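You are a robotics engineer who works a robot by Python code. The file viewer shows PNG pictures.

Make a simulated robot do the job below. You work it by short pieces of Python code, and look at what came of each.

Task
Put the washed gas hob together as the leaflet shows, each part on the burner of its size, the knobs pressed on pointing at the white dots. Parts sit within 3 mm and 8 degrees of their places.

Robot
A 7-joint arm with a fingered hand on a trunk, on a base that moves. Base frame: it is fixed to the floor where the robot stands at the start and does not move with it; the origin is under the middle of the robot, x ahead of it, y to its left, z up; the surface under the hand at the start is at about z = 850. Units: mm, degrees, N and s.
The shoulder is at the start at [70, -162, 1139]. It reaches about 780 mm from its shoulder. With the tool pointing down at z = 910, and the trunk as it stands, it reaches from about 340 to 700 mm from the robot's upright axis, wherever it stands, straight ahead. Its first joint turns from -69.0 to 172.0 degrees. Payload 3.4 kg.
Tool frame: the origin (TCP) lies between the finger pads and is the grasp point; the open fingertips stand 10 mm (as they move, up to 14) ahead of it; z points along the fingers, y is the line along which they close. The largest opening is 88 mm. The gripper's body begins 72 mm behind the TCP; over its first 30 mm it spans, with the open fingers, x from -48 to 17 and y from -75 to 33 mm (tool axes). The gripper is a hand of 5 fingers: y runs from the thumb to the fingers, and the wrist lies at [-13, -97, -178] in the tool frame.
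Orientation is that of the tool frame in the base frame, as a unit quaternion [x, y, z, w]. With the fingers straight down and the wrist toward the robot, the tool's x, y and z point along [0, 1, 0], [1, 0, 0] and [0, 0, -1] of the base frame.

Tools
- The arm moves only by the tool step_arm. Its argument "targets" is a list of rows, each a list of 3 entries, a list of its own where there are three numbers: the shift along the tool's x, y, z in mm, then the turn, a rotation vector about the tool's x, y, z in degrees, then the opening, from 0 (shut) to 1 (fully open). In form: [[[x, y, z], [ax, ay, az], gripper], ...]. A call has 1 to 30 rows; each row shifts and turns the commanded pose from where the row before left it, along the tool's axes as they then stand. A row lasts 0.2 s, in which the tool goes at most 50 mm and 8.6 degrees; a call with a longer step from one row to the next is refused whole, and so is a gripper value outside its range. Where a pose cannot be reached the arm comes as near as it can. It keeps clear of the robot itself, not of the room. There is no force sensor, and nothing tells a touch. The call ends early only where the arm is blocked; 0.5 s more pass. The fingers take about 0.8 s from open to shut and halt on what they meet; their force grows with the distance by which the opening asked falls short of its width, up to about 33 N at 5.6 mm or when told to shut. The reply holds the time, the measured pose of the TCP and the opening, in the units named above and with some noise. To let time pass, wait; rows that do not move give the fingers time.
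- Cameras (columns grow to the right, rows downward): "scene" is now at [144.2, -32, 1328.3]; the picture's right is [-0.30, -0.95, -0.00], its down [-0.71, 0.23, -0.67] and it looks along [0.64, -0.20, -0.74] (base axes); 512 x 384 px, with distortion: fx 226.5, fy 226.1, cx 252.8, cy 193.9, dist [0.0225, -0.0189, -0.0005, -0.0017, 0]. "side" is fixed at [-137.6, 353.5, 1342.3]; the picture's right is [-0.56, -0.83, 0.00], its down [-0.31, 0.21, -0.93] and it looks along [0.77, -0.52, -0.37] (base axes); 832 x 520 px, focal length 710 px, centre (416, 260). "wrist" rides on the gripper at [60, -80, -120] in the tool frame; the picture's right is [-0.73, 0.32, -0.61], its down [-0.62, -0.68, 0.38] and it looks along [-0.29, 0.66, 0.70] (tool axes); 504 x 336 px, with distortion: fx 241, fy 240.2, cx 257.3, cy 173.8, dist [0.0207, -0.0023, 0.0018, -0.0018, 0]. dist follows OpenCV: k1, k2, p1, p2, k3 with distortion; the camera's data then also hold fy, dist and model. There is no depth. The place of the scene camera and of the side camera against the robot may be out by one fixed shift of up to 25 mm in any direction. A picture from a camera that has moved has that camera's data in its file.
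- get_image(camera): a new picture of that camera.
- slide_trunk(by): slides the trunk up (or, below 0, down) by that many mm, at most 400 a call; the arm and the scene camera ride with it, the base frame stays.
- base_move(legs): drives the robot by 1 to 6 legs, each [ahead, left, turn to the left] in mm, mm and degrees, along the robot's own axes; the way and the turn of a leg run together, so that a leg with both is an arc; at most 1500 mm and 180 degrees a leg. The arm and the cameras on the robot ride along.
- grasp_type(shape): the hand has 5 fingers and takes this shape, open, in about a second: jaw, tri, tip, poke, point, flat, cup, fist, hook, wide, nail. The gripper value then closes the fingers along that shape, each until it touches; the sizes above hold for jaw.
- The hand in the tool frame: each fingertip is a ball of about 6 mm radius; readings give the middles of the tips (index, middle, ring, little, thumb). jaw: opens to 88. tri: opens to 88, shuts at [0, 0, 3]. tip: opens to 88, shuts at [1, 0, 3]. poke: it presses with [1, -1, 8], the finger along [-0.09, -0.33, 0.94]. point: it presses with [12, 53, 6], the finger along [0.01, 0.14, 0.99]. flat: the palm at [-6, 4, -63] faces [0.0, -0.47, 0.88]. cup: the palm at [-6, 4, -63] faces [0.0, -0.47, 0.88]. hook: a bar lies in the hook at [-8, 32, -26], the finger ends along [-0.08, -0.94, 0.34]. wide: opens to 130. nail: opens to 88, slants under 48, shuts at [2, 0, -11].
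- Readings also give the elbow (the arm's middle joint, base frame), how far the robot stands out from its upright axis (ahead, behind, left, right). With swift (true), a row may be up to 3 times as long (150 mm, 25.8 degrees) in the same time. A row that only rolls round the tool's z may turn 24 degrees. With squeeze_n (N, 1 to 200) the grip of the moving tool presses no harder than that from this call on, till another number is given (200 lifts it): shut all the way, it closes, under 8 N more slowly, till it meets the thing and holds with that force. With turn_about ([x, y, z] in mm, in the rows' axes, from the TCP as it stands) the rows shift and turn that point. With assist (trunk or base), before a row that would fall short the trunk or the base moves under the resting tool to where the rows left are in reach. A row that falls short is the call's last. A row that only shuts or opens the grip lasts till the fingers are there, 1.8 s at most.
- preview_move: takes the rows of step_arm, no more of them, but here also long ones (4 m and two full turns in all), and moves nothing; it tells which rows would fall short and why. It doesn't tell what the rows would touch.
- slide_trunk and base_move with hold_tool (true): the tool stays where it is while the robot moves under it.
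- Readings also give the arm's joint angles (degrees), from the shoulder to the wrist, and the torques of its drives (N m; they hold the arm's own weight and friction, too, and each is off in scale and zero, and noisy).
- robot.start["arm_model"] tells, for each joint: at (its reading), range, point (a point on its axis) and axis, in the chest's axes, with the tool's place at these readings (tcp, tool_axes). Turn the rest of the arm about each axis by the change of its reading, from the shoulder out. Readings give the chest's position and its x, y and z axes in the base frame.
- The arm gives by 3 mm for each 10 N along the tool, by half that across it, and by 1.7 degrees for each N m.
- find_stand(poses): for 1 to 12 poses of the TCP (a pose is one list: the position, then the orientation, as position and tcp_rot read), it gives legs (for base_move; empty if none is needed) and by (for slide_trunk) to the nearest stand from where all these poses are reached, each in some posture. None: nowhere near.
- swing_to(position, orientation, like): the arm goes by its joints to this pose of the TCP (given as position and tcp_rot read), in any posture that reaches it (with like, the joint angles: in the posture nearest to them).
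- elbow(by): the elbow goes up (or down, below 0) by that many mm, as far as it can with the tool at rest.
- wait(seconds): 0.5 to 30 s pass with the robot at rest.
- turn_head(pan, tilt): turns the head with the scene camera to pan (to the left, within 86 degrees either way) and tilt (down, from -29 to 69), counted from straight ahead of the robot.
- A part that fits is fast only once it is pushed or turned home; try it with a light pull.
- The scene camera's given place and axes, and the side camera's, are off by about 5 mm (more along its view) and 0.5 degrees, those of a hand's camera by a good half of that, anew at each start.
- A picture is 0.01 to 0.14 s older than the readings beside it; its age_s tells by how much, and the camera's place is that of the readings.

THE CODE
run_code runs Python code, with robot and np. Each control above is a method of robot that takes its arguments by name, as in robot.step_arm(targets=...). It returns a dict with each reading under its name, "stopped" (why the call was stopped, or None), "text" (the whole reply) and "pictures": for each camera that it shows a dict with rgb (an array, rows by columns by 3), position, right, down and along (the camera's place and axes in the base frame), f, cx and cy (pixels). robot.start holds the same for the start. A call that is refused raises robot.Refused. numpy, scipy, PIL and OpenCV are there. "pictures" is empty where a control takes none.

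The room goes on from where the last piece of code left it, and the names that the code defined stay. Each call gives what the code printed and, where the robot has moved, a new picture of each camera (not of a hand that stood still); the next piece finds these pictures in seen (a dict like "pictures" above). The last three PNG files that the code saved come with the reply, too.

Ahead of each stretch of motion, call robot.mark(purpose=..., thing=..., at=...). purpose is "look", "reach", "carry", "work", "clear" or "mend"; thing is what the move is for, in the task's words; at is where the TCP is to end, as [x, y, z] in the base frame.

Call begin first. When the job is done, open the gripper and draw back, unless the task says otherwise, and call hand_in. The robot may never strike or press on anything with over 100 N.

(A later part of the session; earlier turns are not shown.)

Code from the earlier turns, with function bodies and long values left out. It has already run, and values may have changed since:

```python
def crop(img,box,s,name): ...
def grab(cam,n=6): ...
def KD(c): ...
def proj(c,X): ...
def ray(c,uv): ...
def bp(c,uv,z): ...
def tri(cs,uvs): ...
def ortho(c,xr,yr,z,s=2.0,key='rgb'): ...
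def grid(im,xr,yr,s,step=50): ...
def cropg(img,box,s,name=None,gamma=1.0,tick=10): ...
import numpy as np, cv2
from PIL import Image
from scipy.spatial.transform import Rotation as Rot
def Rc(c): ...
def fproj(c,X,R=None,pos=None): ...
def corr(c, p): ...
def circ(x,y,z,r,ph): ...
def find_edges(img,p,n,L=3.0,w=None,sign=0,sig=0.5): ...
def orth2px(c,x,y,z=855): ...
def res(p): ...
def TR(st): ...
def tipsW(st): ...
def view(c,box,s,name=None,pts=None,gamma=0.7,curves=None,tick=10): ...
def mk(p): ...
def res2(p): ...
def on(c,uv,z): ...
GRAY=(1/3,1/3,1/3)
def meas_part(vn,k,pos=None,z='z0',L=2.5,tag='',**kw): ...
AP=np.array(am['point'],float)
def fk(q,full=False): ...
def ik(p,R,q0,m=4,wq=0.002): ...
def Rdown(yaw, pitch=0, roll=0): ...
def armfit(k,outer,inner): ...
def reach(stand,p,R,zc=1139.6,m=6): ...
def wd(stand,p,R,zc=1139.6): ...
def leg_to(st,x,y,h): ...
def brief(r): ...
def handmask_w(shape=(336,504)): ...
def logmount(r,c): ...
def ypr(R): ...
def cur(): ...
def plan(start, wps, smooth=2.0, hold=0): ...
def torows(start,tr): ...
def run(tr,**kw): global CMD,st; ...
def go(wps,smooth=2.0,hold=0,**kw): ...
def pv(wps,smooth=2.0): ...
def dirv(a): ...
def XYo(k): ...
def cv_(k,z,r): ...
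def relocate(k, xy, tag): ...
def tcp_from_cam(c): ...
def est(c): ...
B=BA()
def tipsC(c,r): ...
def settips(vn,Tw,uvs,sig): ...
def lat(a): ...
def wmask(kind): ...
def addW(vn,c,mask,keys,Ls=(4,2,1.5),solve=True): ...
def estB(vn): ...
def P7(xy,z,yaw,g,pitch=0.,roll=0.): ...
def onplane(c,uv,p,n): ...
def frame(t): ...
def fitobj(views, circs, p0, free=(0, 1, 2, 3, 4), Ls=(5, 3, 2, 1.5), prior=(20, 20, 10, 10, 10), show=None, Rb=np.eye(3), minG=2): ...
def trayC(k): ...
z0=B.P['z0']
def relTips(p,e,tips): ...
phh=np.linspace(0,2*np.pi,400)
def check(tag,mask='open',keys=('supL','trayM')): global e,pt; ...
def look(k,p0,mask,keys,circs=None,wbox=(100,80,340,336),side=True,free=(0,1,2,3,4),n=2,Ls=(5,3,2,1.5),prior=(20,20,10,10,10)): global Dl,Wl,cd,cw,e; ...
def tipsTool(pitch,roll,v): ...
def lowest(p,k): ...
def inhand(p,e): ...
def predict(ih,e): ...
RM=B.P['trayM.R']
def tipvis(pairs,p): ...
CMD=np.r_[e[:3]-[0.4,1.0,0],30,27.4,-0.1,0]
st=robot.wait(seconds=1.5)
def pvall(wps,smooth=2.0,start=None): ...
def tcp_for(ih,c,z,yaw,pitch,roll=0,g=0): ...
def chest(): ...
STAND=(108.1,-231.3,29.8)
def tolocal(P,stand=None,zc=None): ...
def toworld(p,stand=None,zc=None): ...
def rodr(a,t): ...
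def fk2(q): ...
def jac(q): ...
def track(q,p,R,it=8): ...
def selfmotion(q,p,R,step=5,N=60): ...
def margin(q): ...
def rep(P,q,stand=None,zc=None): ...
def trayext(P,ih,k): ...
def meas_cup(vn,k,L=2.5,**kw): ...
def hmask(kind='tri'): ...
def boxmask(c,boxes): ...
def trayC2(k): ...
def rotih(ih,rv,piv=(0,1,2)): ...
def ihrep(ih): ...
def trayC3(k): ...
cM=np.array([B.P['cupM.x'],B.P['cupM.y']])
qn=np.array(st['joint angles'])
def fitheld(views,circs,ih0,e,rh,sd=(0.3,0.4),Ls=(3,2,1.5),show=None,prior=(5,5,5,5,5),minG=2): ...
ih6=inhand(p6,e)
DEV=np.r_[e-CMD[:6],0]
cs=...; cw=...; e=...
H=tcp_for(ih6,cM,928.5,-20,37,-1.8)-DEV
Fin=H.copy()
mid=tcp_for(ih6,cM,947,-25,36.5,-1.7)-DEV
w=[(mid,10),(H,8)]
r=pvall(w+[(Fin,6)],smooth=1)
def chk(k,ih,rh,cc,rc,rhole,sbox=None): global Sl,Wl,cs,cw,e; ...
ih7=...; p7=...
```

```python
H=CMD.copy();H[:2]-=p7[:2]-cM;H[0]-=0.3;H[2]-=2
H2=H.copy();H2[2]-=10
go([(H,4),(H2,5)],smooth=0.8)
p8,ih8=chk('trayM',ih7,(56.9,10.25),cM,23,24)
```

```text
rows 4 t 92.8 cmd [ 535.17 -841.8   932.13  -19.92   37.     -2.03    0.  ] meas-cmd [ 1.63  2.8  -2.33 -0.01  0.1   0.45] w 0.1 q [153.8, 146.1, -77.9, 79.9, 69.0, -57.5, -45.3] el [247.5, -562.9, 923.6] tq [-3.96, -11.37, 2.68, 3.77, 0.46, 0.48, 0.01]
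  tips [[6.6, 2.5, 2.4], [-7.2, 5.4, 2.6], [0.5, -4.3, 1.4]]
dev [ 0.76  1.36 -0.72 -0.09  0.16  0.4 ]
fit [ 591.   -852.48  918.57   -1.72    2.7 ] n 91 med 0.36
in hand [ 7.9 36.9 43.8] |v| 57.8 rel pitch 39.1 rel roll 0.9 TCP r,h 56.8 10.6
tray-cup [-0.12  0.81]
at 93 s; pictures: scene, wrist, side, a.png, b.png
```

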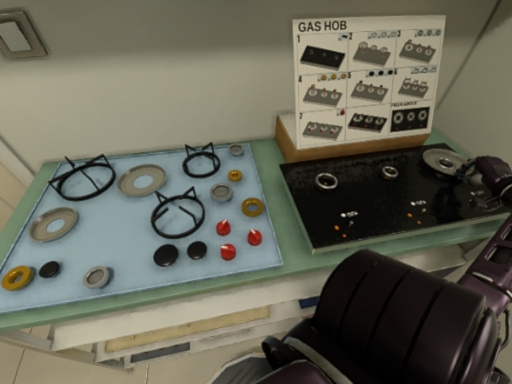

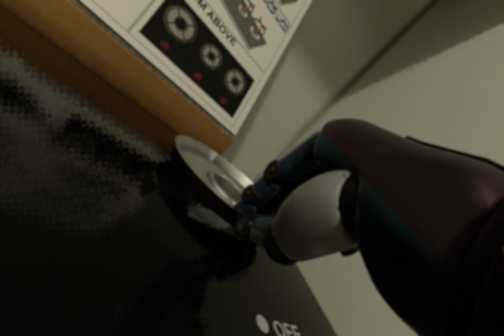

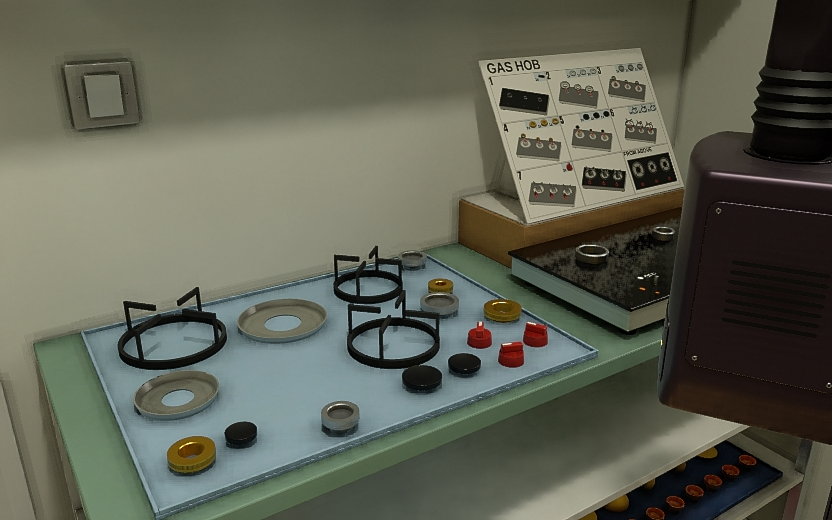

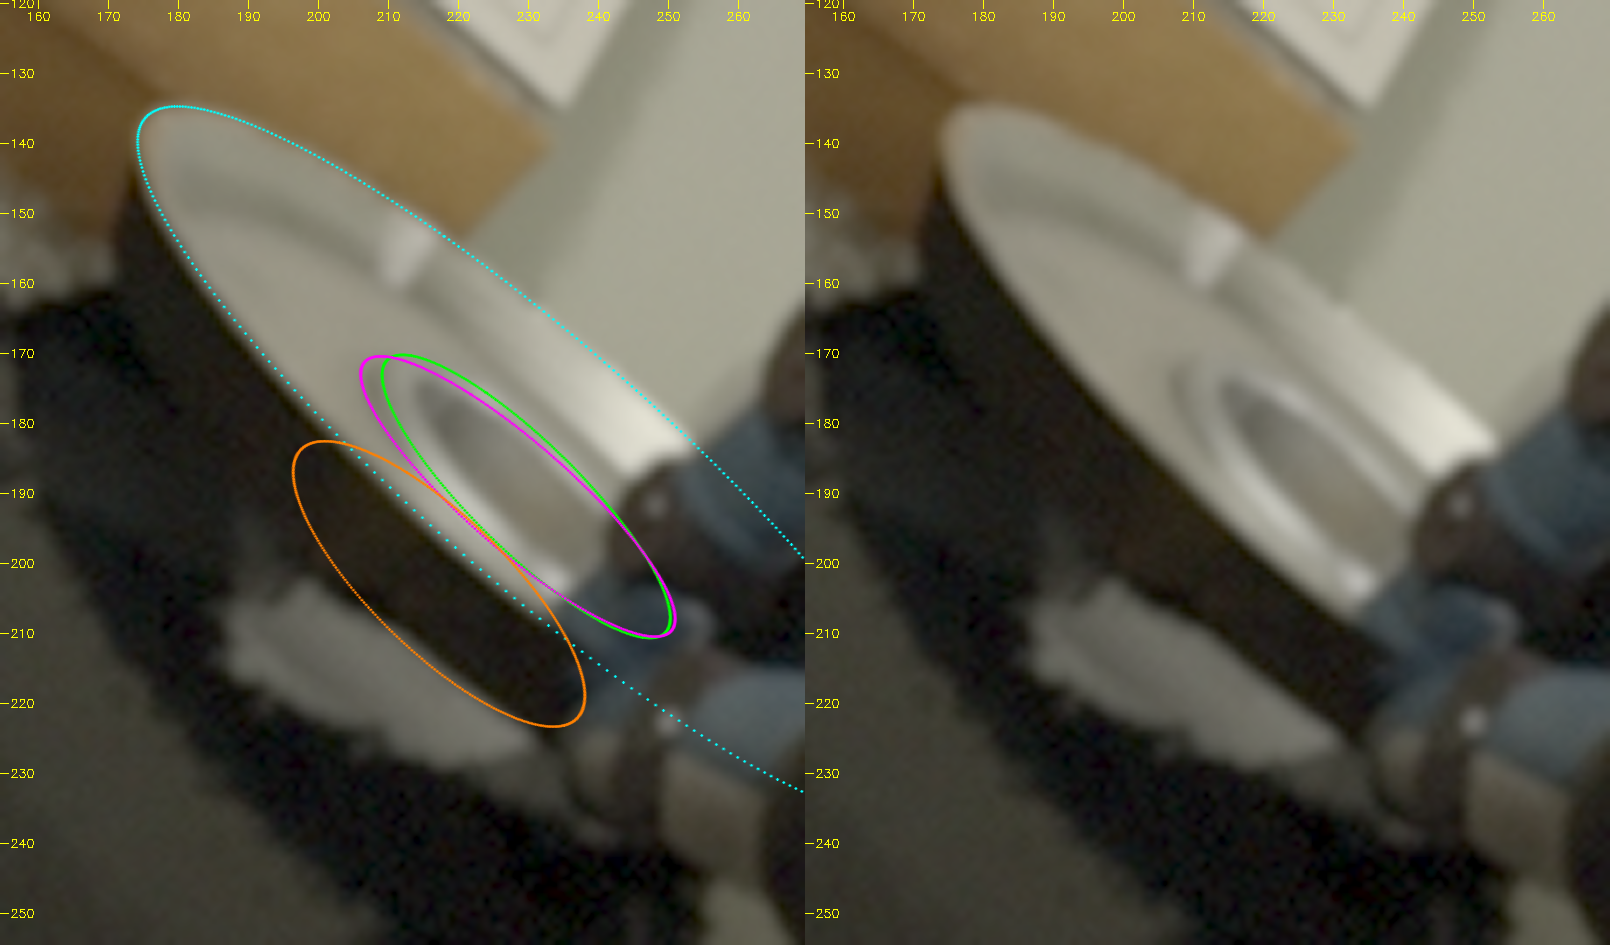

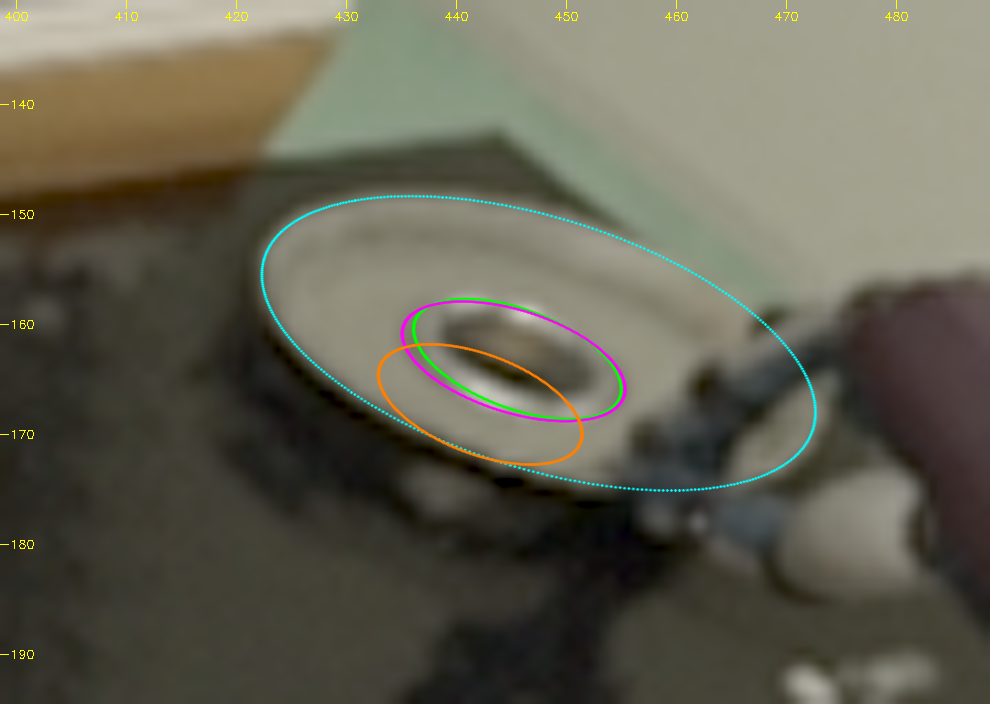

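```python
H=CMD.copy();H[:2]+=-0.6*dirv(-20)-0.3*lat(-20);H[2]-=6
go([(H,4)],smooth=0.5)
p9,ih9=chk('trayM',ih8,(56.9,10.25),cM,23,24)
```

```text
rows 3 t 93.9 cmd [ 534.5  -841.87  926.13  -19.92   37.     -2.03    0.  ] meas-cmd [ 0.8   2.67 -0.93 -0.13  0.06  0.39] w 0.1 q [154.2, 146.5, -78.2, 79.4, 69.3, -57.1, -46.2] el [246.9, -559.3, 923.7] tq [-3.36, -11.66, 2.06, 4.12, 0.43, 0.52, 0.08]
  tips [[6.6, 2.5, 2.4], [-7.2, 5.4, 2.6], [0.5, -4.3, 1.4]]
dev [ 1.05  1.09 -1.01 -0.1   0.07  0.46]
fit [ 590.94 -852.81  913.61   -2.39    1.52] n 81 med 0.3
in hand [ 8.  38.  42.9] |v| 57.8 rel pitch 37.7 rel roll 1.2 TCP r,h 56.9 10.5
tray-cup [-0.18  0.48]
at 94 s; pictures: scene, wrist, side, a.png, b.png
```

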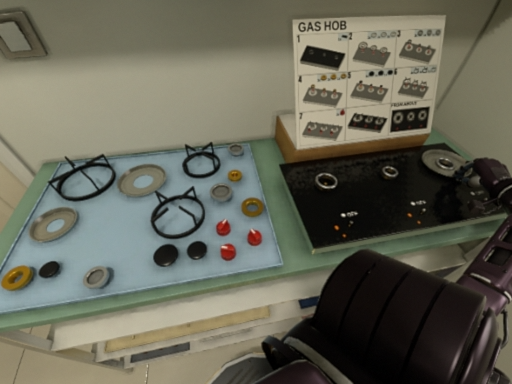

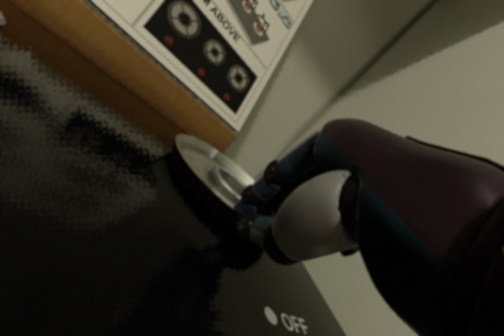

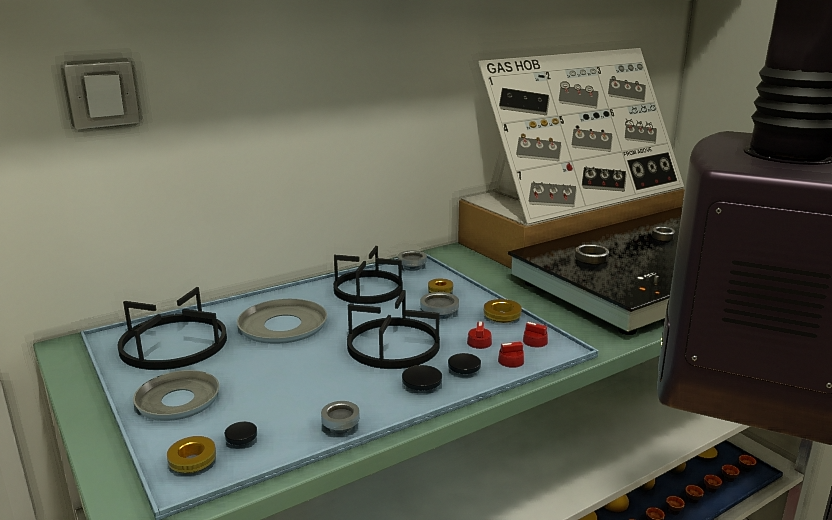

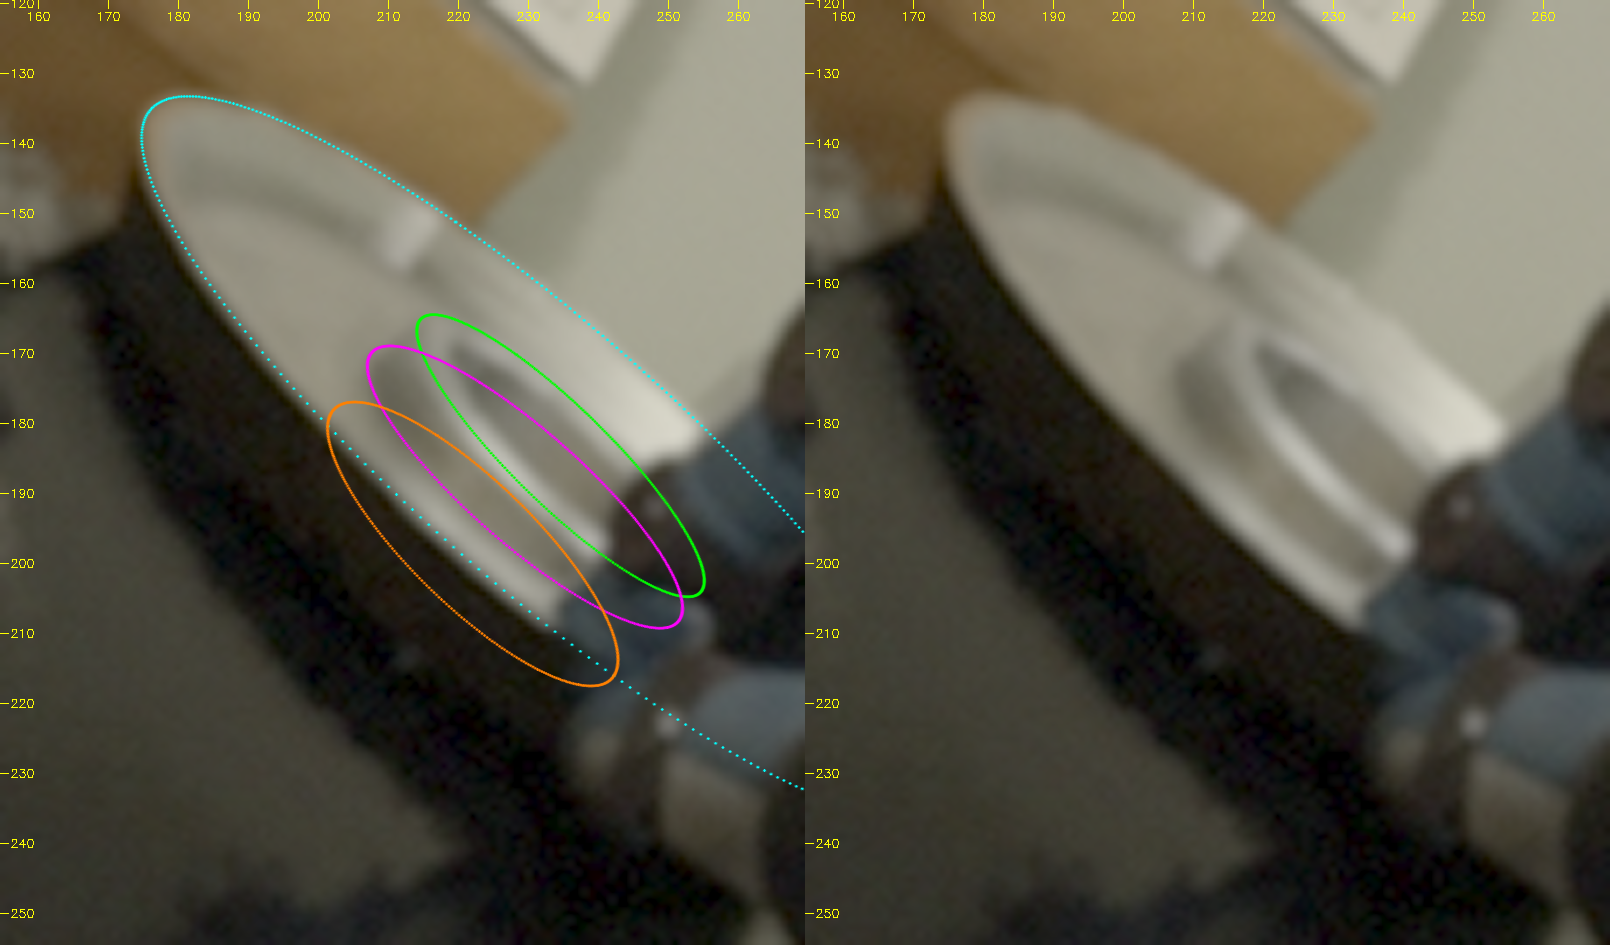

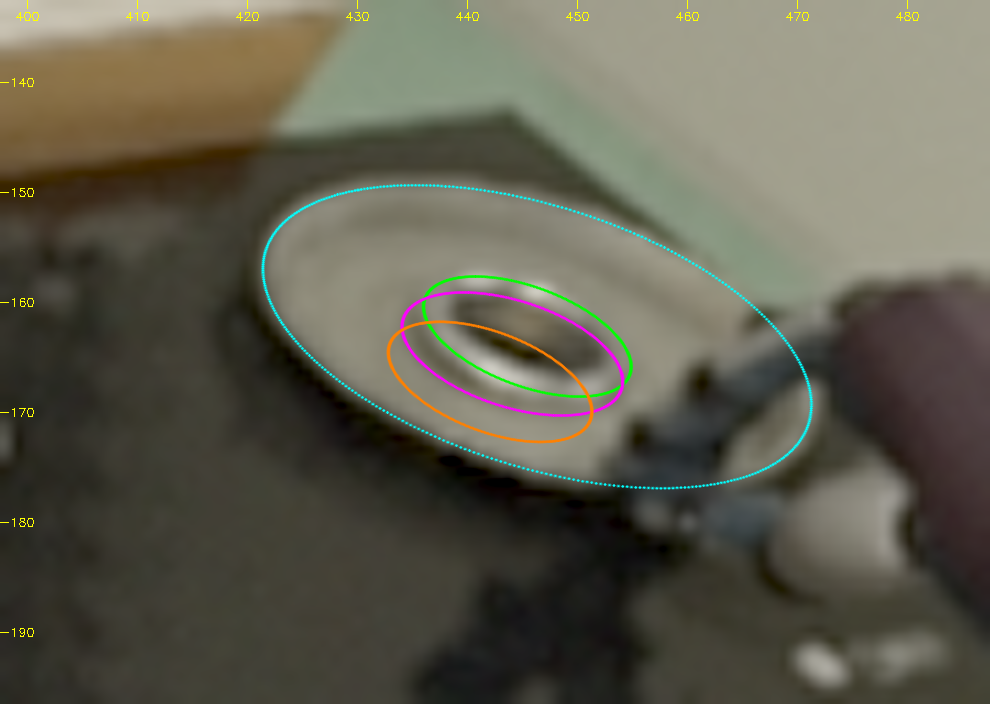

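```python
H=CMD.copy();H[2]-=6.0
go([(H,4)],smooth=0.5)
robot.mark(purpose='clear',thing='medium drip tray',at=list(H[:3]+[0,0,45]))
O=H.copy();O[6]=0.16;O[2]+=1.5
U=O.copy();U[2]+=20;U[6]=0.2;U[4]=35
U2=U.copy();U2[2]+=40;U2[4]=24;U2[3]=-22;U2[:2]+=[8,10]
tr=np.vstack([[O,O],plan(O,[(U,10),(U2,25)],1.0)])
run(tr)
print([l for l in st['text'].split('\n') if 'reach' in l])
Wl=grab('wrist',2);Sl=grab('scene',2);e=est(Wl);cw=B.fix(Wl,'wrist');cs=B.fix(Sl,'sc2')
p=fitobj([(cw,wmask('shut'),.4),(cs,None,.5)],[(B.P['ht'],RM,'all',GRAY,-1)],np.r_[cM,906,0,0],Ls=(4,3,2,1.5),show=[((110,130,330,336),5,'a.png'),((400,125,490,195),10,'b.png')])
print(p[:2]-cM)
```

```text
rows 2 t 94.8 cmd [ 534.5  -841.87  920.13  -19.92   37.     -2.03    0.  ] meas-cmd [ 1.1   1.47 -0.63 -0.01  0.1   0.45] w 0.1 q [154.5, 146.8, -78.4, 78.9, 69.8, -56.7, -47.4] el [250.9, -558.9, 920.9] tq [-3.14, -10.06, 1.74, 4.0, 0.22, 0.24, 0.08]
  tips [[6.6, 2.5, 2.4], [-6.9, 4.1, 2.2], [0.5, -4.3, 1.4]]
rows 7 t 96.7 cmd [ 542.5  -831.87  981.63  -22.     24.     -2.03    0.2 ] meas-cmd [ 1.    0.77 -0.43 -0.17  0.01  0.47] w 17.5 q [143.7, 138.0, -78.5, 84.5, 57.9, -68.6, -22.5] el [248.4, -601.0, 969.7] tq [-2.69, -10.79, 2.56, 3.55, 0.39, 0.67, 0.02]
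  tips [[7.2, 15.0, 4.2], [-7.1, 14.4, 2.7], [-0.6, -16.2, 2.2]]
[]
fit [ 591.49 -852.76  909.87   -0.22   -0.21] n 141 med 0.28 sd [0.31 0.27 0.34 0.29 0.2 ]
[0.37 0.53]
at 97 s; pictures: scene, wrist, side, a.png, b.png
```

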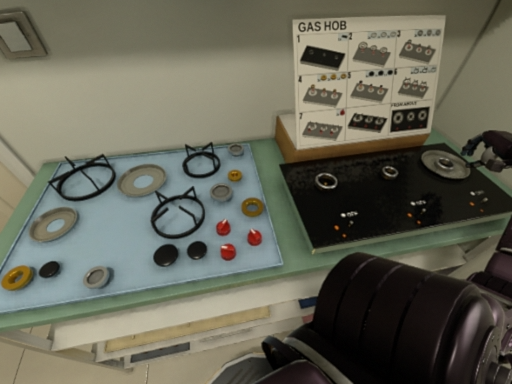

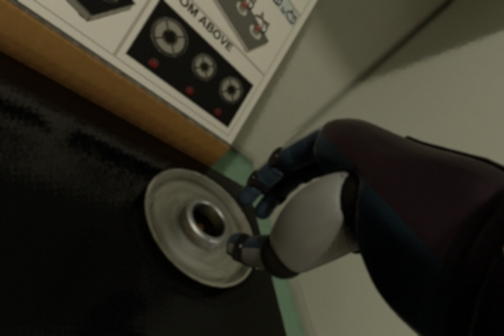

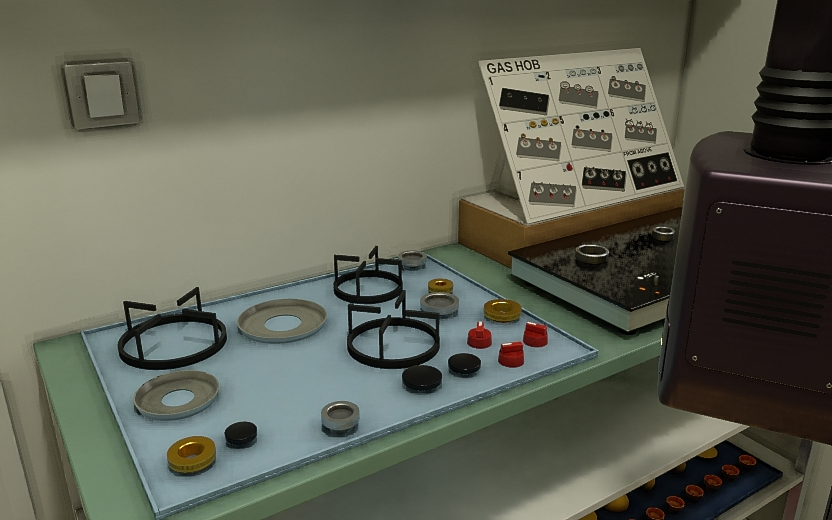

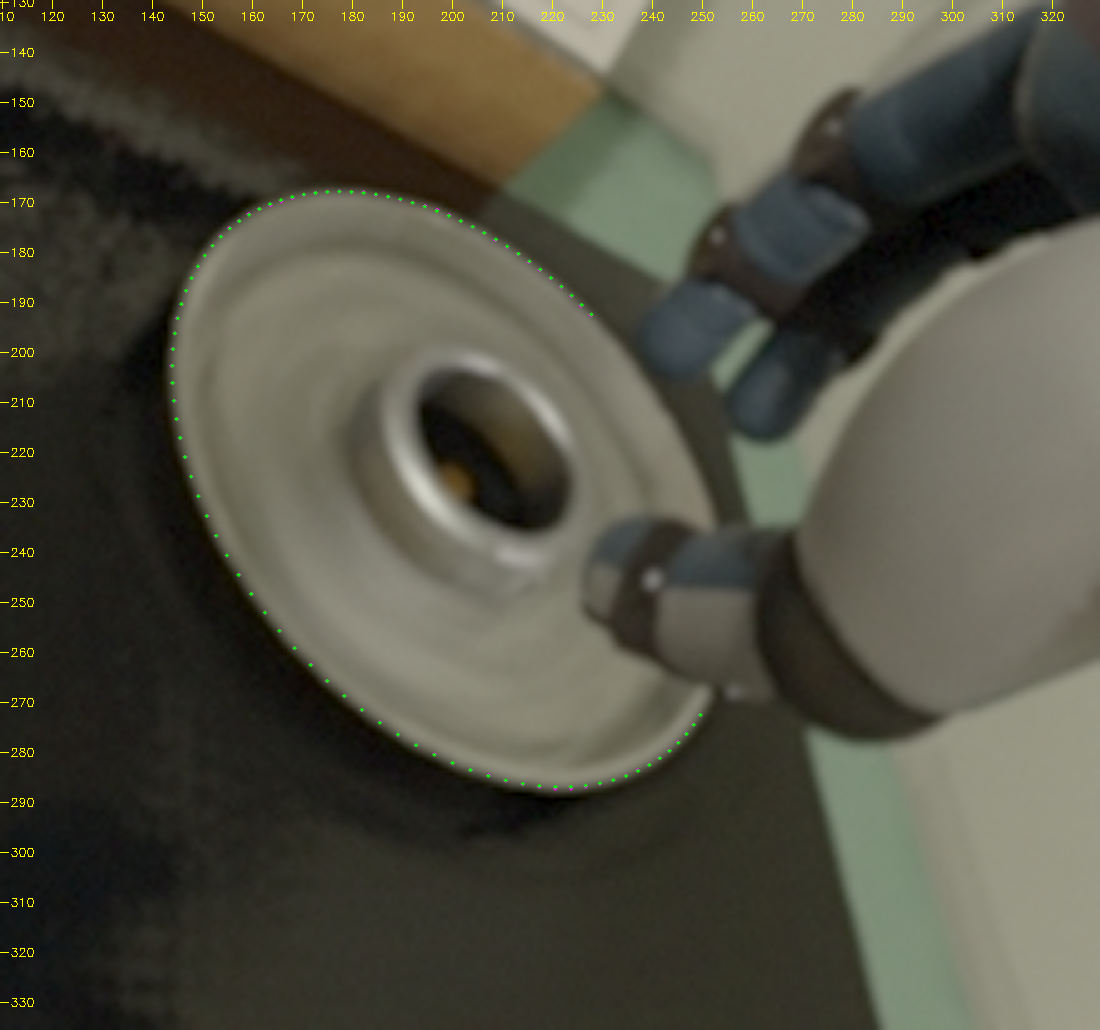

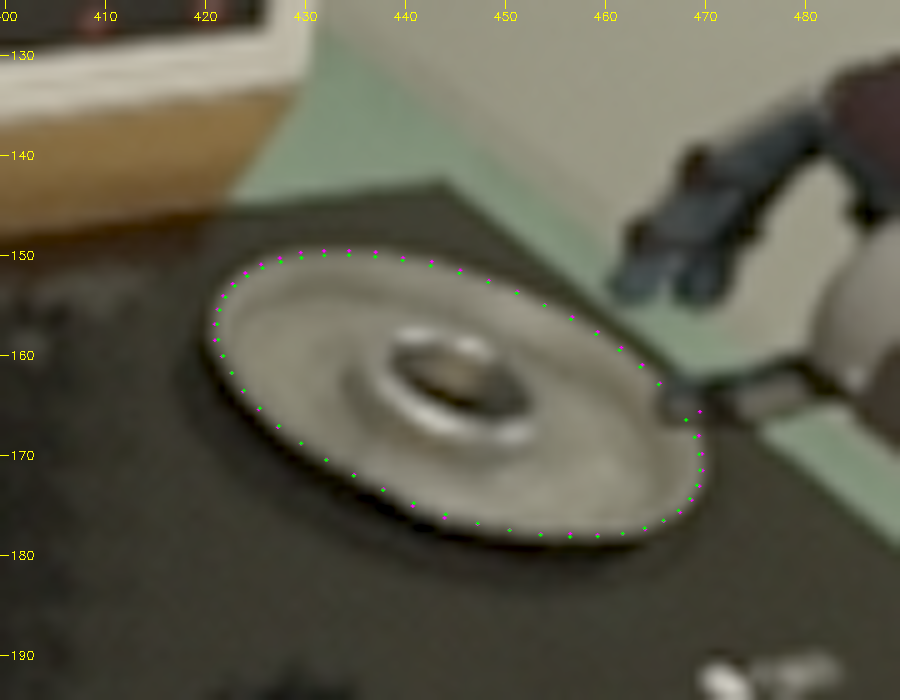

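```python
ZH=909.0
cL=np.array([B.P['cupL.x'],B.P['cupL.y']]);cS=np.array([B.P['cupS.x'],B.P['cupS.y']])
def ihtray(R,rel):
    a=np.radians(rel);d=np.array([0,np.cos(a),np.sin(a)]);n=np.array([0,np.sin(a),-np.cos(a)]);return d*(R-2)-n*10.3,n
SEEDS=[np.array(s,float) for s in ([107,20,-125,105,50,-60,95],[60,137,-107,93,-41,-15,159],[0,50,60,100,-60,-40,0],[60,30,-40,100,0,-50,30],[150,140,-80,90,60,-60,-30])]
def flips(q):
    out=[q.copy()]
    a=q.copy();a[0]=(a[0]+180+128)%360-128;a[1]=180-a[1];a[2]=(a[2]+360)%360-180;out.append(a)
    for b in list(out):
        c=b.copy();c[4]=(c[4]+360)%360-180;c[5]=-c[5];c[6]=(c[6]+360)%360-180;out.append(c)
    return out
def circle(P,stand=None,zc=None,n=36):
    p,R=tolocal(P,stand,zc)
    for s in SEEDS:
        q,er=track(s,p,R,40)
        if er<0.5 and 0<q[3]<180:break
    else: return None
    ps=fk2(q)[2];S_,W_=ps[1],ps[5];u=(W_-S_)/np.linalg.norm(W_-S_)
    out=[]
    # swivel by solving with the elbow as an extra aim
    el0=ps[3];qq=q.copy()
    for k in range(n):
        tgt=S_+rodr(u,2*np.pi*k/n)@(el0-S_)
        for it in range(8):
            a,b,ps,ax=fk2(qq);J=np.r_[np.cross(ax,a-ps).T,ax.T*200]
            Je=np.cross(ax,ps[3]-ps).T;Je[:,3:]=0
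            J=np.r_[J,Je*0.3]*np.pi/180;er=np.r_[p-a,Rot.from_matrix(R@b.T).as_rotvec()*200,0.3*(tgt-ps[3])]
            if np.linalg.norm(er)<1:break
            d=np.linalg.solve(J.T@J+1e-3*np.eye(7),J.T@er);qq=qq+d*min(1,40/np.abs(d).max())
        w=qq.copy();w[0]=(w[0]+128)%360-128;w[[2,4,5,6]]=(w[[2,4,5,6]]+180)%360-180
        for f in flips(w):
            if f[5]<=0:out.append(np.r_[f,margin(f),toworld(ps[3],stand,zc)])
    return np.array(out)
def best(P,stand=None,zc=None,pr=True):
    C=circle(P,stand,zc)
    if C is None:
        if pr:print('none')
        return
    s=''
    for nm,m in(('norm',C[:,1]<=90),('flip',C[:,1]>90)):
        D=C[m&(C[:,10]>930)]
        if len(D):
            i=D[:,7].argmax();s+=f" {nm}: m={D[i,7]:.0f} n={(D[:,7]>3).sum()} q={D[i,:7].round().astype(int).tolist()} el={D[i,8:].round().astype(int).tolist()}"
    if pr:print(np.round(P[3:5]),s)
for stand in (STAND,(108,-231,5),(108,-90,20),(108,-40,10)):
    print('stand',stand,'shoulder',toworld(AP[1],stand).round())
    for nm,c,R,rel in(('L',cL,66.9,41),('S',cS,50.9,36)):
        for yaw in(-60,-30,0,30,50):
            print(nm,end=' ');best(tcp_for(ihtray(R,rel),c,ZH,yaw,rel-3),stand)
```

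```text
stand (108.1, -231.3, 29.8) shoulder [ 248. -335. 1140.]
L [-60.  38.]  norm: m=-1 n=0 q=[102, -24, 143, 139, 64, -37, -136] el=[443, -98, 1178] flip: m=-10 n=0 q=[-61, 156, -4, 139, 66, -91, -163] el=[536, -319, 1254]
L [-30.  38.]  norm: m=-9 n=0 q=[60, -22, 117, 153, 28, -77, -77] el=[419, -131, 981] flip: m=-9 n=0 q=[135, 149, -155, 153, -30, -84, 68] el=[189, -563, 937]
L [ 0. 38.]  norm: m=3 n=0 q=[-54, 12, 59, 141, 38, -31, 14] el=[90, -526, 953] flip: m=3 n=0 q=[88, 142, -130, 141, -44, -35, 114] el=[148, -629, 1131]
L [30. 38.]  norm: m=18 n=2 q=[-48, 22, 73, 114, 111, -52, -56] el=[143, -557, 950] flip: m=12 n=4 q=[73, 135, -120, 114, -137, -34, -151] el=[196, -638, 1183]
L [50. 38.]  norm: m=11 n=2 q=[-55, 39, 68, 92, 136, -67, -80] el=[201, -610, 1004] flip: m=16 n=9 q=[61, 120, -115, 92, -148, -61, -139] el=[280, -639, 1196]
S [-60.  33.]  norm: m=15 n=12 q=[121, 33, 131, 129, 23, -65, -149] el=[533, -388, 1251] flip: m=6 n=2 q=[-51, 141, -48, 129, 24, -68, -158] el=[517, -423, 1267]
S [-30.  33.]  norm: m=17 n=3 q=[-45, 20, 70, 127, 20, -50, 33] el=[146, -544, 933] flip: m=17 n=7 q=[51, 128, -111, 127, -27, -58, 145] el=[259, -629, 1239]
S [ 0. 33.]  norm: m=22 n=3 q=[-44, 23, 84, 104, 86, -50, -36] el=[160, -556, 940] flip: m=9 n=8 q=[73, 138, -119, 104, -109, -23, -161] el=[179, -634, 1190]
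S [30. 33.]  norm: m=10 n=2 q=[-56, 44, 79, 65, 131, -71, -81] el=[219, -621, 1023] flip: m=14 n=8 q=[67, 119, -127, 65, -142, -67, -128] el=[275, -642, 1176]
S none
stand (108, -231, 5) shoulder [ 191. -384. 1140.]
L [-60.  38.]  norm: m=-16 n=0 q=[116, 6, -160, 125, 70, -97, 180] el=[481, -382, 1249] flip: m=-24 n=0 q=[-68, 166, 26, 125, 66, -105, 176] el=[485, -419, 1232]
L [-30.  38.]  norm: m=-11 n=0 q=[107, -26, 158, 145, 34, -83, -134] el=[456, -235, 1199] flip: m=-22 n=0 q=[189, 125, 142, 145, -28, -103, 78] el=[266, -623, 957]
L [ 0. 38.]  norm: m=2 n=0 q=[-61, 74, 27, 142, -26, -47, 96] el=[166, -688, 1084] flip: m=2 n=0 q=[94, 99, -134, 142, -31, -52, 107] el=[193, -693, 1119]
L [30. 38.]  norm: m=27 n=4 q=[-31, 46, 37, 117, 100, -40, -45] el=[129, -626, 956] flip: m=23 n=6 q=[86, 104, -117, 117, -141, -15, -147] el=[164, -693, 1131]
L [50. 38.]  norm: m=26 n=5 q=[-23, 62, 26, 94, 135, -55, -77] el=[187, -664, 1008] flip: m=27 n=6 q=[-27, 108, -25, 94, -136, -54, -144] el=[278, -675, 1202]
S [-60.  33.]  norm: m=10 n=3 q=[105, -13, 136, 123, 30, -43, -133] el=[485, -305, 1201] flip: m=-1 n=0 q=[-52, 142, -5, 123, 35, -82, 166] el=[416, -556, 1267]
S [-30.  33.]  norm: m=17 n=4 q=[-26, 46, 30, 127, 5, -59, 51] el=[143, -621, 946] flip: m=17 n=8 q=[87, 101, -116, 127, -8, -60, 106] el=[183, -694, 1130]
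S [ 0. 33.]  norm: m=35 n=6 q=[-26, 42, 49, 109, 71, -44, -19] el=[133, -611, 937] flip: m=30 n=10 q=[85, 110, -113, 109, -57, -8, 142] el=[133, -689, 1136]
S [30. 33.]  norm: m=25 n=10 q=[-34, 67, 38, 74, 139, -55, -79] el=[177, -678, 1042] flip: m=24 n=10 q=[-15, 105, -42, 74, -133, -57, -133] el=[254, -683, 1194]
S [50. 33.]  norm: m=-6 n=0 q=[45, 77, -60, 33, 167, -87, -105] el=[293, -671, 1084] flip: m=-18 n=0 q=[-84, 112, 3, 33, -126, -95, -124] el=[335, -658, 1124]
stand (108, -90, 20) shoulder [ 228. -216. 1140.]
L [-60.  38.]  norm: m=11 n=5 q=[101, -5, 136, 133, 38, -52, -129] el=[515, -105, 1179] flip: m=-4 n=0 q=[-56, 149, -21, 133, 41, -85, -168] el=[502, -294, 1263]
L [-30.  38.]  norm: m=7 n=2 q=[-49, 32, 47, 137, -7, -55, 62] el=[122, -446, 961] flip: m=7 n=7 q=[106, 131, -133, 137, -19, -62, 96] el=[151, -509, 1070]
L [ 0. 38.]  norm: m=21 n=3 q=[-45, 25, 68, 117, 80, -36, -27] el=[109, -423, 941] flip: m=10 n=4 q=[93, 137, -120, 117, -84, -9, 160] el=[110, -502, 1114]
L [30. 38.]  norm: m=16 n=5 q=[-45, 44, 69, 81, 127, -65, -75] el=[177, -482, 988] flip: m=23 n=11 q=[60, 115, -115, 81, -139, -58, -136] el=[235, -523, 1183]
L [50. 38.]  norm: m=-6 n=0 q=[-54, 70, 44, 44, 166, -87, -106] el=[276, -516, 1074] flip: m=-6 n=0 q=[100, 102, -139, 44, -166, -87, -118] el=[294, -518, 1111]
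S [-60.  33.]  norm: m=33 n=17 q=[84, 21, 112, 107, 0, -48, -95] el=[533, -252, 1100] flip: m=18 n=15 q=[5, 114, -65, 107, 11, -63, 149] el=[332, -490, 1241]
S [-30.  33.]  norm: m=30 n=9 q=[-36, 36, 71, 98, 43, -41, 6] el=[176, -451, 944] flip: m=25 n=15 q=[68, 122, -111, 98, -34, -27, 142] el=[196, -522, 1183]
S [ 0. 33.]  norm: m=26 n=9 q=[-39, 48, 78, 64, 106, -55, -62] el=[208, -489, 993] flip: m=28 n=17 q=[57, 112, -119, 64, -120, -48, -130] el=[251, -523, 1178]
S none
S none
stand (108, -40, 10) shoulder [ 204. -185. 1140.]
L [-60.  38.]  norm: m=11 n=4 q=[102, -8, 136, 126, 35, -51, -133] el=[501, -108, 1186] flip: m=-6 n=0 q=[-54, 145, -13, 126, 34, -86, 178] el=[451, -327, 1263]
L [-30.  38.]  norm: m=15 n=5 q=[-37, 38, 41, 129, 1, -51, 52] el=[120, -409, 942] flip: m=15 n=11 q=[41, 107, -88, 129, -23, -66, 130] el=[218, -491, 1187]
L [ 0. 38.]  norm: m=27 n=4 q=[-39, 38, 58, 107, 86, -34, -32] el=[110, -415, 954] flip: m=17 n=5 q=[115, 130, -124, 107, 113, -9, -44] el=[95, -462, 1051]
L [30. 38.]  norm: m=18 n=6 q=[-42, 62, 49, 67, 145, -63, -87] el=[184, -476, 1034] flip: m=18 n=10 q=[52, 101, -101, 67, -146, -62, -126] el=[230, -494, 1156]
L none
S [-60.  33.]  norm: m=38 n=18 q=[81, 15, 108, 96, -4, -42, -89] el=[504, -241, 1086] flip: m=25 n=9 q=[-18, 110, -36, 96, 13, -56, 141] el=[304, -468, 1220]
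S [-30.  33.]  norm: m=41 n=16 q=[-25, 47, 57, 87, 48, -37, 1] el=[180, -437, 961] flip: m=38 n=16 q=[75, 109, -108, 87, -29, -18, 134] el=[183, -494, 1151]
S [ 0. 33.]  norm: m=29 n=14 q=[-29, 66, 50, 44, 129, -52, -77] el=[222, -479, 1041] flip: m=30 n=13 q=[42, 95, -98, 44, -132, -51, -115] el=[255, -491, 1138]
S none
S none
at 97 s; pictures: none, as the robot has not moved
```

```python
tL=XYo('trayL') if False else np.array([B.P['trayL.x'],B.P['trayL.y']]);RL=B.P['trayL.R'];print(tL,RL)
def rimgrip(c,R,yaw,z):return np.r_[c-(R-1.0)*dirv(yaw)-np.array([0.5,1.0]),z,yaw,8,-0.1,0.22]
for yaw in(0,10,20):
    G=rimgrip(tL,RL,yaw,z0+8);best(G);U=G.copy();U[2]+=30;U[4]=27;best(U)
A=rimgrip(tL,RL,10,z0+45)
w=[(P7((550,-670),1010,5,0.22,8),45),(P7((600,-470),1000,30,0.22,4),48),(P7((650,-260),985,30,0.22,4),48),(P7((692,-70),960,14,0.22,6),45),(A,25)]
r=pvall(w+[(rimgrip(tL,RL,10,z0+7),20)])
```

```text
[762.79 -18.04] 66.68181801537447
[0. 8.]  norm: m=13 n=4 q=[101, 16, -134, 84, 56, -63, 118] el=[540, -241, 1180] flip: m=-17 n=0 q=[-79, 164, 46, 84, 56, -63, 118] el=[540, -241, 1180]
[ 0. 27.]  norm: m=3 n=0 q=[106, 8, -144, 93, 43, -74, 139] el=[523, -208, 1203] flip: m=-18 n=0 q=[-84, 162, 53, 93, 33, -84, 126] el=[545, -247, 1157]
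[10.  8.]  norm: m=20 n=5 q=[98, 25, -126, 90, 46, -61, 108] el=[553, -286, 1163] flip: m=-12 n=0 q=[-77, 159, 44, 90, 49, -56, 115] el=[546, -267, 1188]
[10. 27.]  norm: m=8 n=2 q=[103, 19, -138, 100, 28, -73, 132] el=[545, -263, 1188] flip: m=-14 n=0 q=[-77, 161, 42, 100, 28, -73, 132] el=[545, -263, 1188]
[20.  8.]  norm: m=23 n=8 q=[92, 33, -117, 93, 39, -58, 95] el=[558, -329, 1139] flip: m=-9 n=0 q=[-75, 155, 42, 93, 43, -47, 110] el=[550, -294, 1192]
[20. 27.]  norm: m=13 n=9 q=[98, 32, -129, 104, 15, -68, 120] el=[557, -324, 1161] flip: m=-10 n=0 q=[-76, 153, 41, 104, 17, -65, 129] el=[552, -301, 1188]
25 rows; k 1 | every row is in reach
fingertips at the last pose, as now bent (base frame): [[710.0, -19.0, 861.0], [713.0, -33.0, 862.0], [688.0, -51.0, 909.0], [689.0, -61.0, 915.0], [682.0, -31.0, 859.0]]
at 97 s; pictures: scene, wrist, side
```

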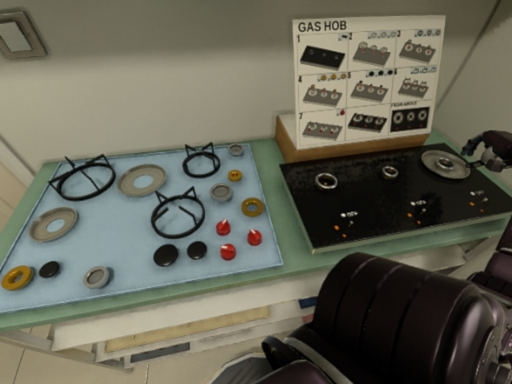

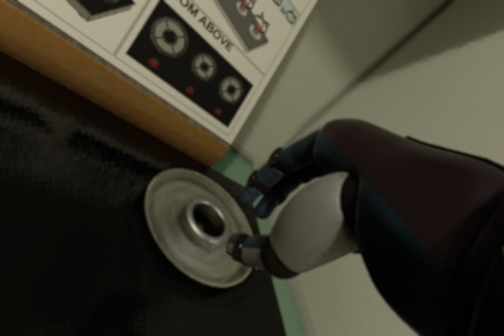

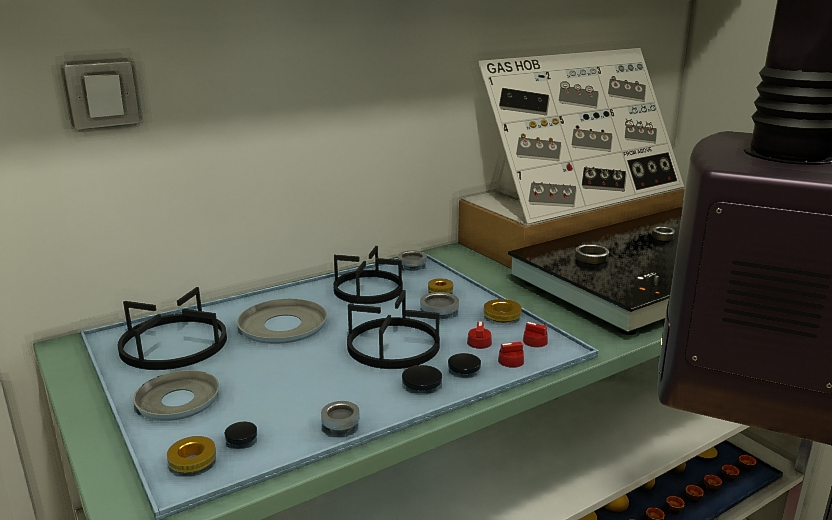

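```python
def rimgrip(c,R,yaw,z):return np.r_[c-(R-2.8)*dirv(yaw)-np.array([0.7,1.0]),z,yaw,8,-0.1,0.22]
A=rimgrip(tL,RL,10,z0+40)
w[-1]=(A,25)
robot.mark(purpose='reach',thing='large drip tray',at=list(rimgrip(tL,RL,10,z0+10)[:3]))
go(w,smooth=2.0)
print([l for l in st['text'].split('\n') if 'reach' in l])
pL=look('trayL',np.r_[tL,z0,0,0],'shut',['trayS','supL'],wbox=(140,90,340,300))
print(pL[:2]-tL)
```

```text
rows 23 t 102.3 cmd [699.18 -30.13 895.54  10.     8.    -0.1    0.22] meas-cmd [0.02 3.03 2.46 0.01 0.22 0.11] w 18.1 q [93.8, 29.3, -111.1, 91.4, 44.8, -70.2, 98.0] el [558.4, -310.8, 1146.1] tq [14.17, -0.39, 4.46, -0.26, -0.44, -0.19, 0.11]
  tips [[7.0, 14.7, 4.1], [-7.1, 14.4, 2.7], [-0.6, -16.2, 2.2]]
[]
W40 pose [699.61 -29.4  897.63   9.86   8.23   0.07] dev [ 0.43  0.73  2.09 -0.14  0.23  0.17] raw dev [-0.46  0.65  1.31 -0.11  0.18  0.16]
fit [762.31 -17.89 855.96   0.08   0.09] n 277 med 0.32 sd [0.24 0.1  0.19 0.18 0.11]
part in tool [ 0.55 57.12 50.36]
r,h: [(49.1, 39.6), (49.8, 41.0), (79.1, 85.9), (83.6, 92.1), (79.5, 37.1)]
[-0.48  0.14]
at 102 s; pictures: scene, wrist, side, a.png, b.png
```

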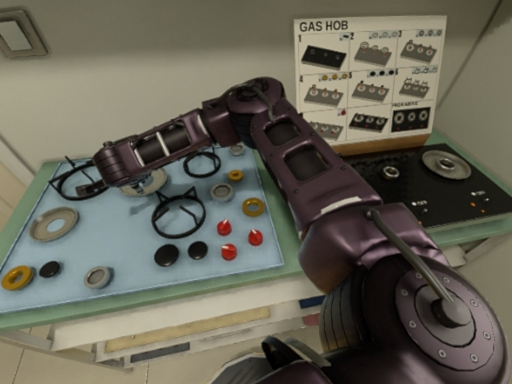

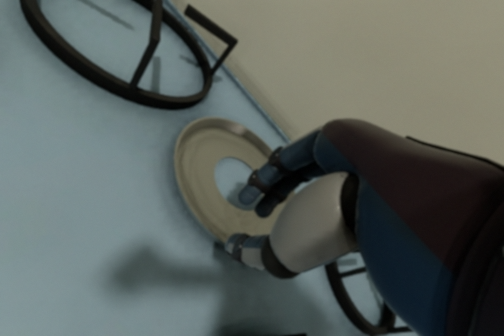

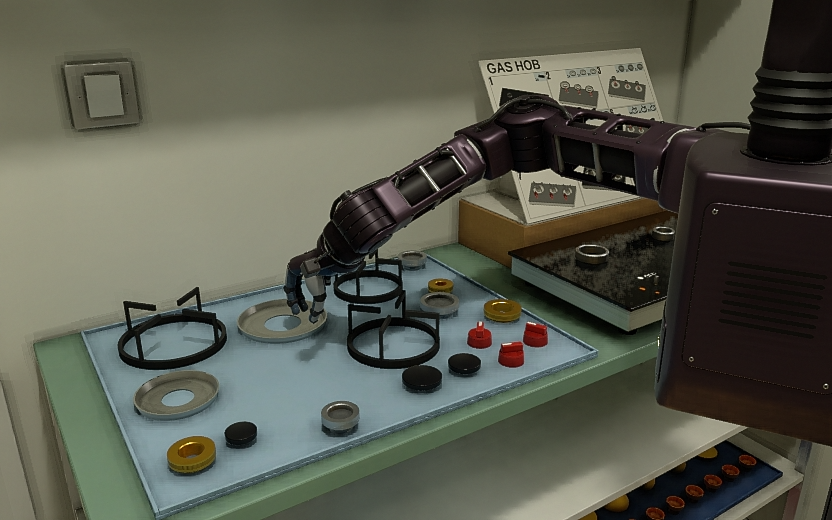

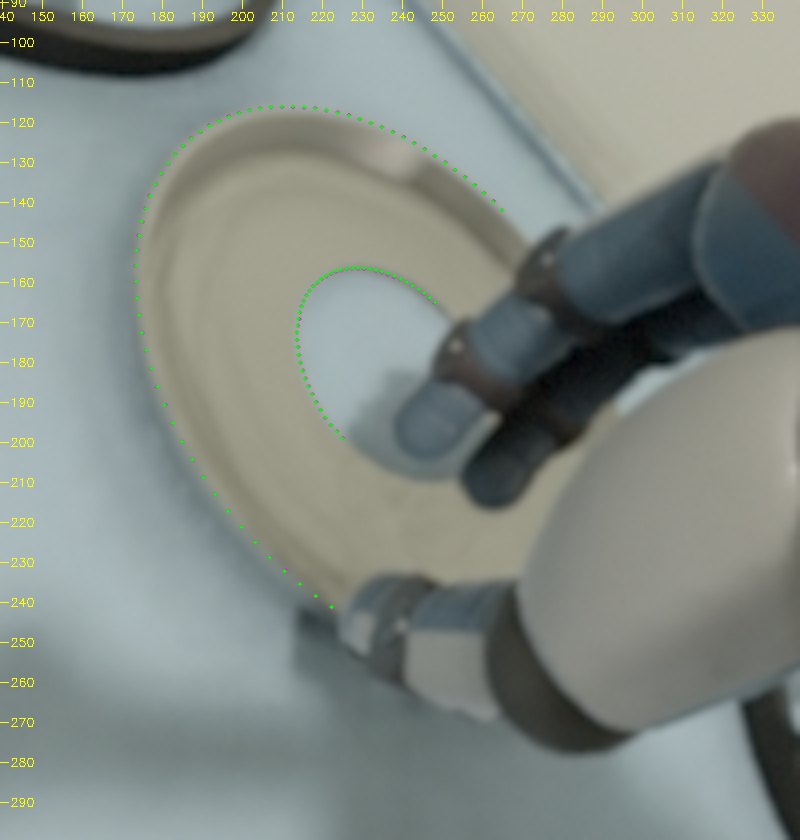

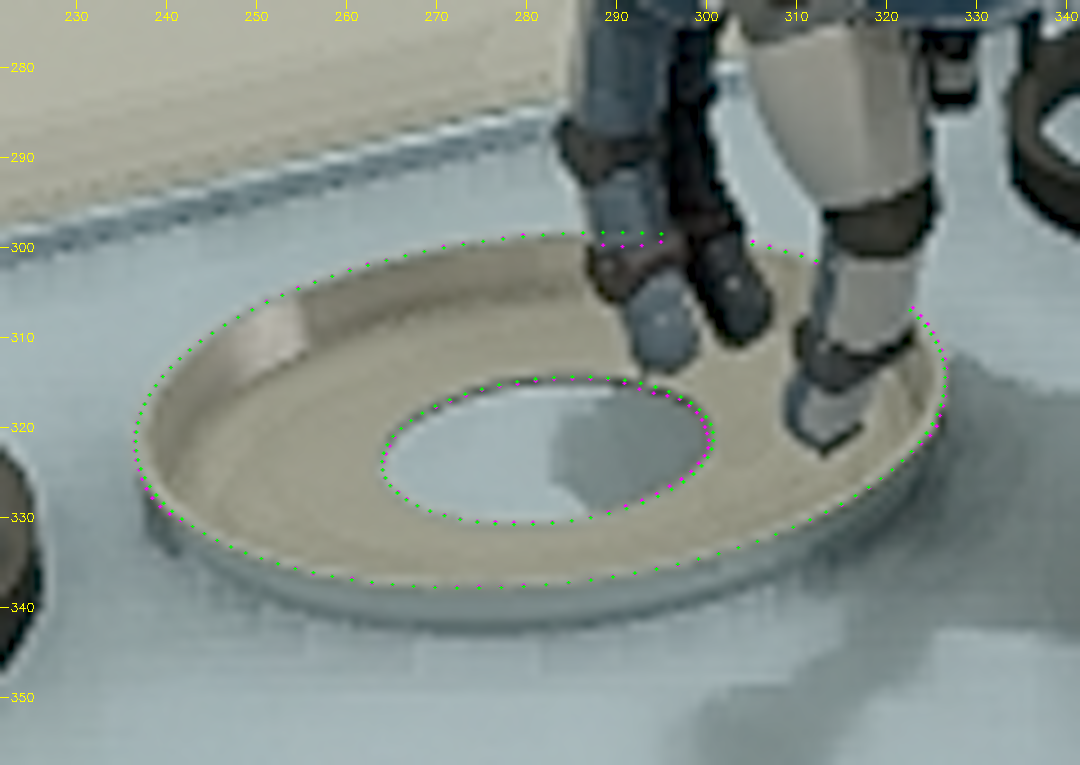

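```python
G=rimgrip(pL[:2],RL,10,z0+5.0);G[:2]+=[0.3,0.3]
A=G.copy();A[2]=z0+18
go([(A,12),(G,6)],smooth=1.0,hold=1)
G2=G.copy();G2[6]=0
run(np.array([G2,G2]))
p1=look('trayL',pL,'shut',['trayS','supL'],wbox=(140,90,340,300));ih0=inhand(p1,e);ihrep(ih0)
```

```text
rows 7 t 104.0 cmd [699.   -29.69 860.54  10.     8.    -0.1    0.22] meas-cmd [-1.6   2.49  6.36 -0.14  0.24  0.29] w 19.5 q [89.5, 28.3, -111.4, 89.1, 41.1, -68.4, 99.9] el [552.5, -304.1, 1124.6] tq [9.45, 0.09, 1.67, -0.5, 0.36, -0.04, -0.04]
  tips [[7.0, 14.7, 4.1], [-7.1, 14.4, 2.7], [0.7, -15.0, 1.8]]
rows 2 t 105.6 cmd [699.   -29.69 860.54  10.     8.    -0.1    0.  ] meas-cmd [-1.1   2.39  7.26 -0.12  0.75  0.57] w 0.1 q [89.4, 28.3, -111.5, 89.3, 40.3, -68.6, 100.5] el [553.6, -305.3, 1122.0] tq [8.49, -0.56, 1.76, 0.64, 0.65, 0.02, -0.04]
  tips [[6.9, 3.1, 2.4], [-7.6, 2.0, 1.6], [1.1, -7.3, 2.1]]
W41 pose [699.93 -28.22 865.85   9.89   8.82   0.4 ] dev [ 0.93  1.46  5.32 -0.11  0.82  0.5 ] raw dev [ 0.55  1.93  5.27 -0.07  0.79  0.51]
fit [758.86 -18.13 855.88   0.05   0.18] n 240 med 0.39 sd [0.31 0.1  0.23 0.21 0.13]
part in tool [-0.25 57.56 19.02]
r,h: [(56.8, 8.0), (58.1, 8.5), (77.2, 58.4), (81.2, 62.9), (66.7, 6.6)]
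in hand [-0.3 57.6 19. ] |v| 60.6 rel pitch 9.0 rel roll 0.3 TCP r,h 59.8 9.8
at 106 s; pictures: scene, wrist, side, a.png, b.png
```

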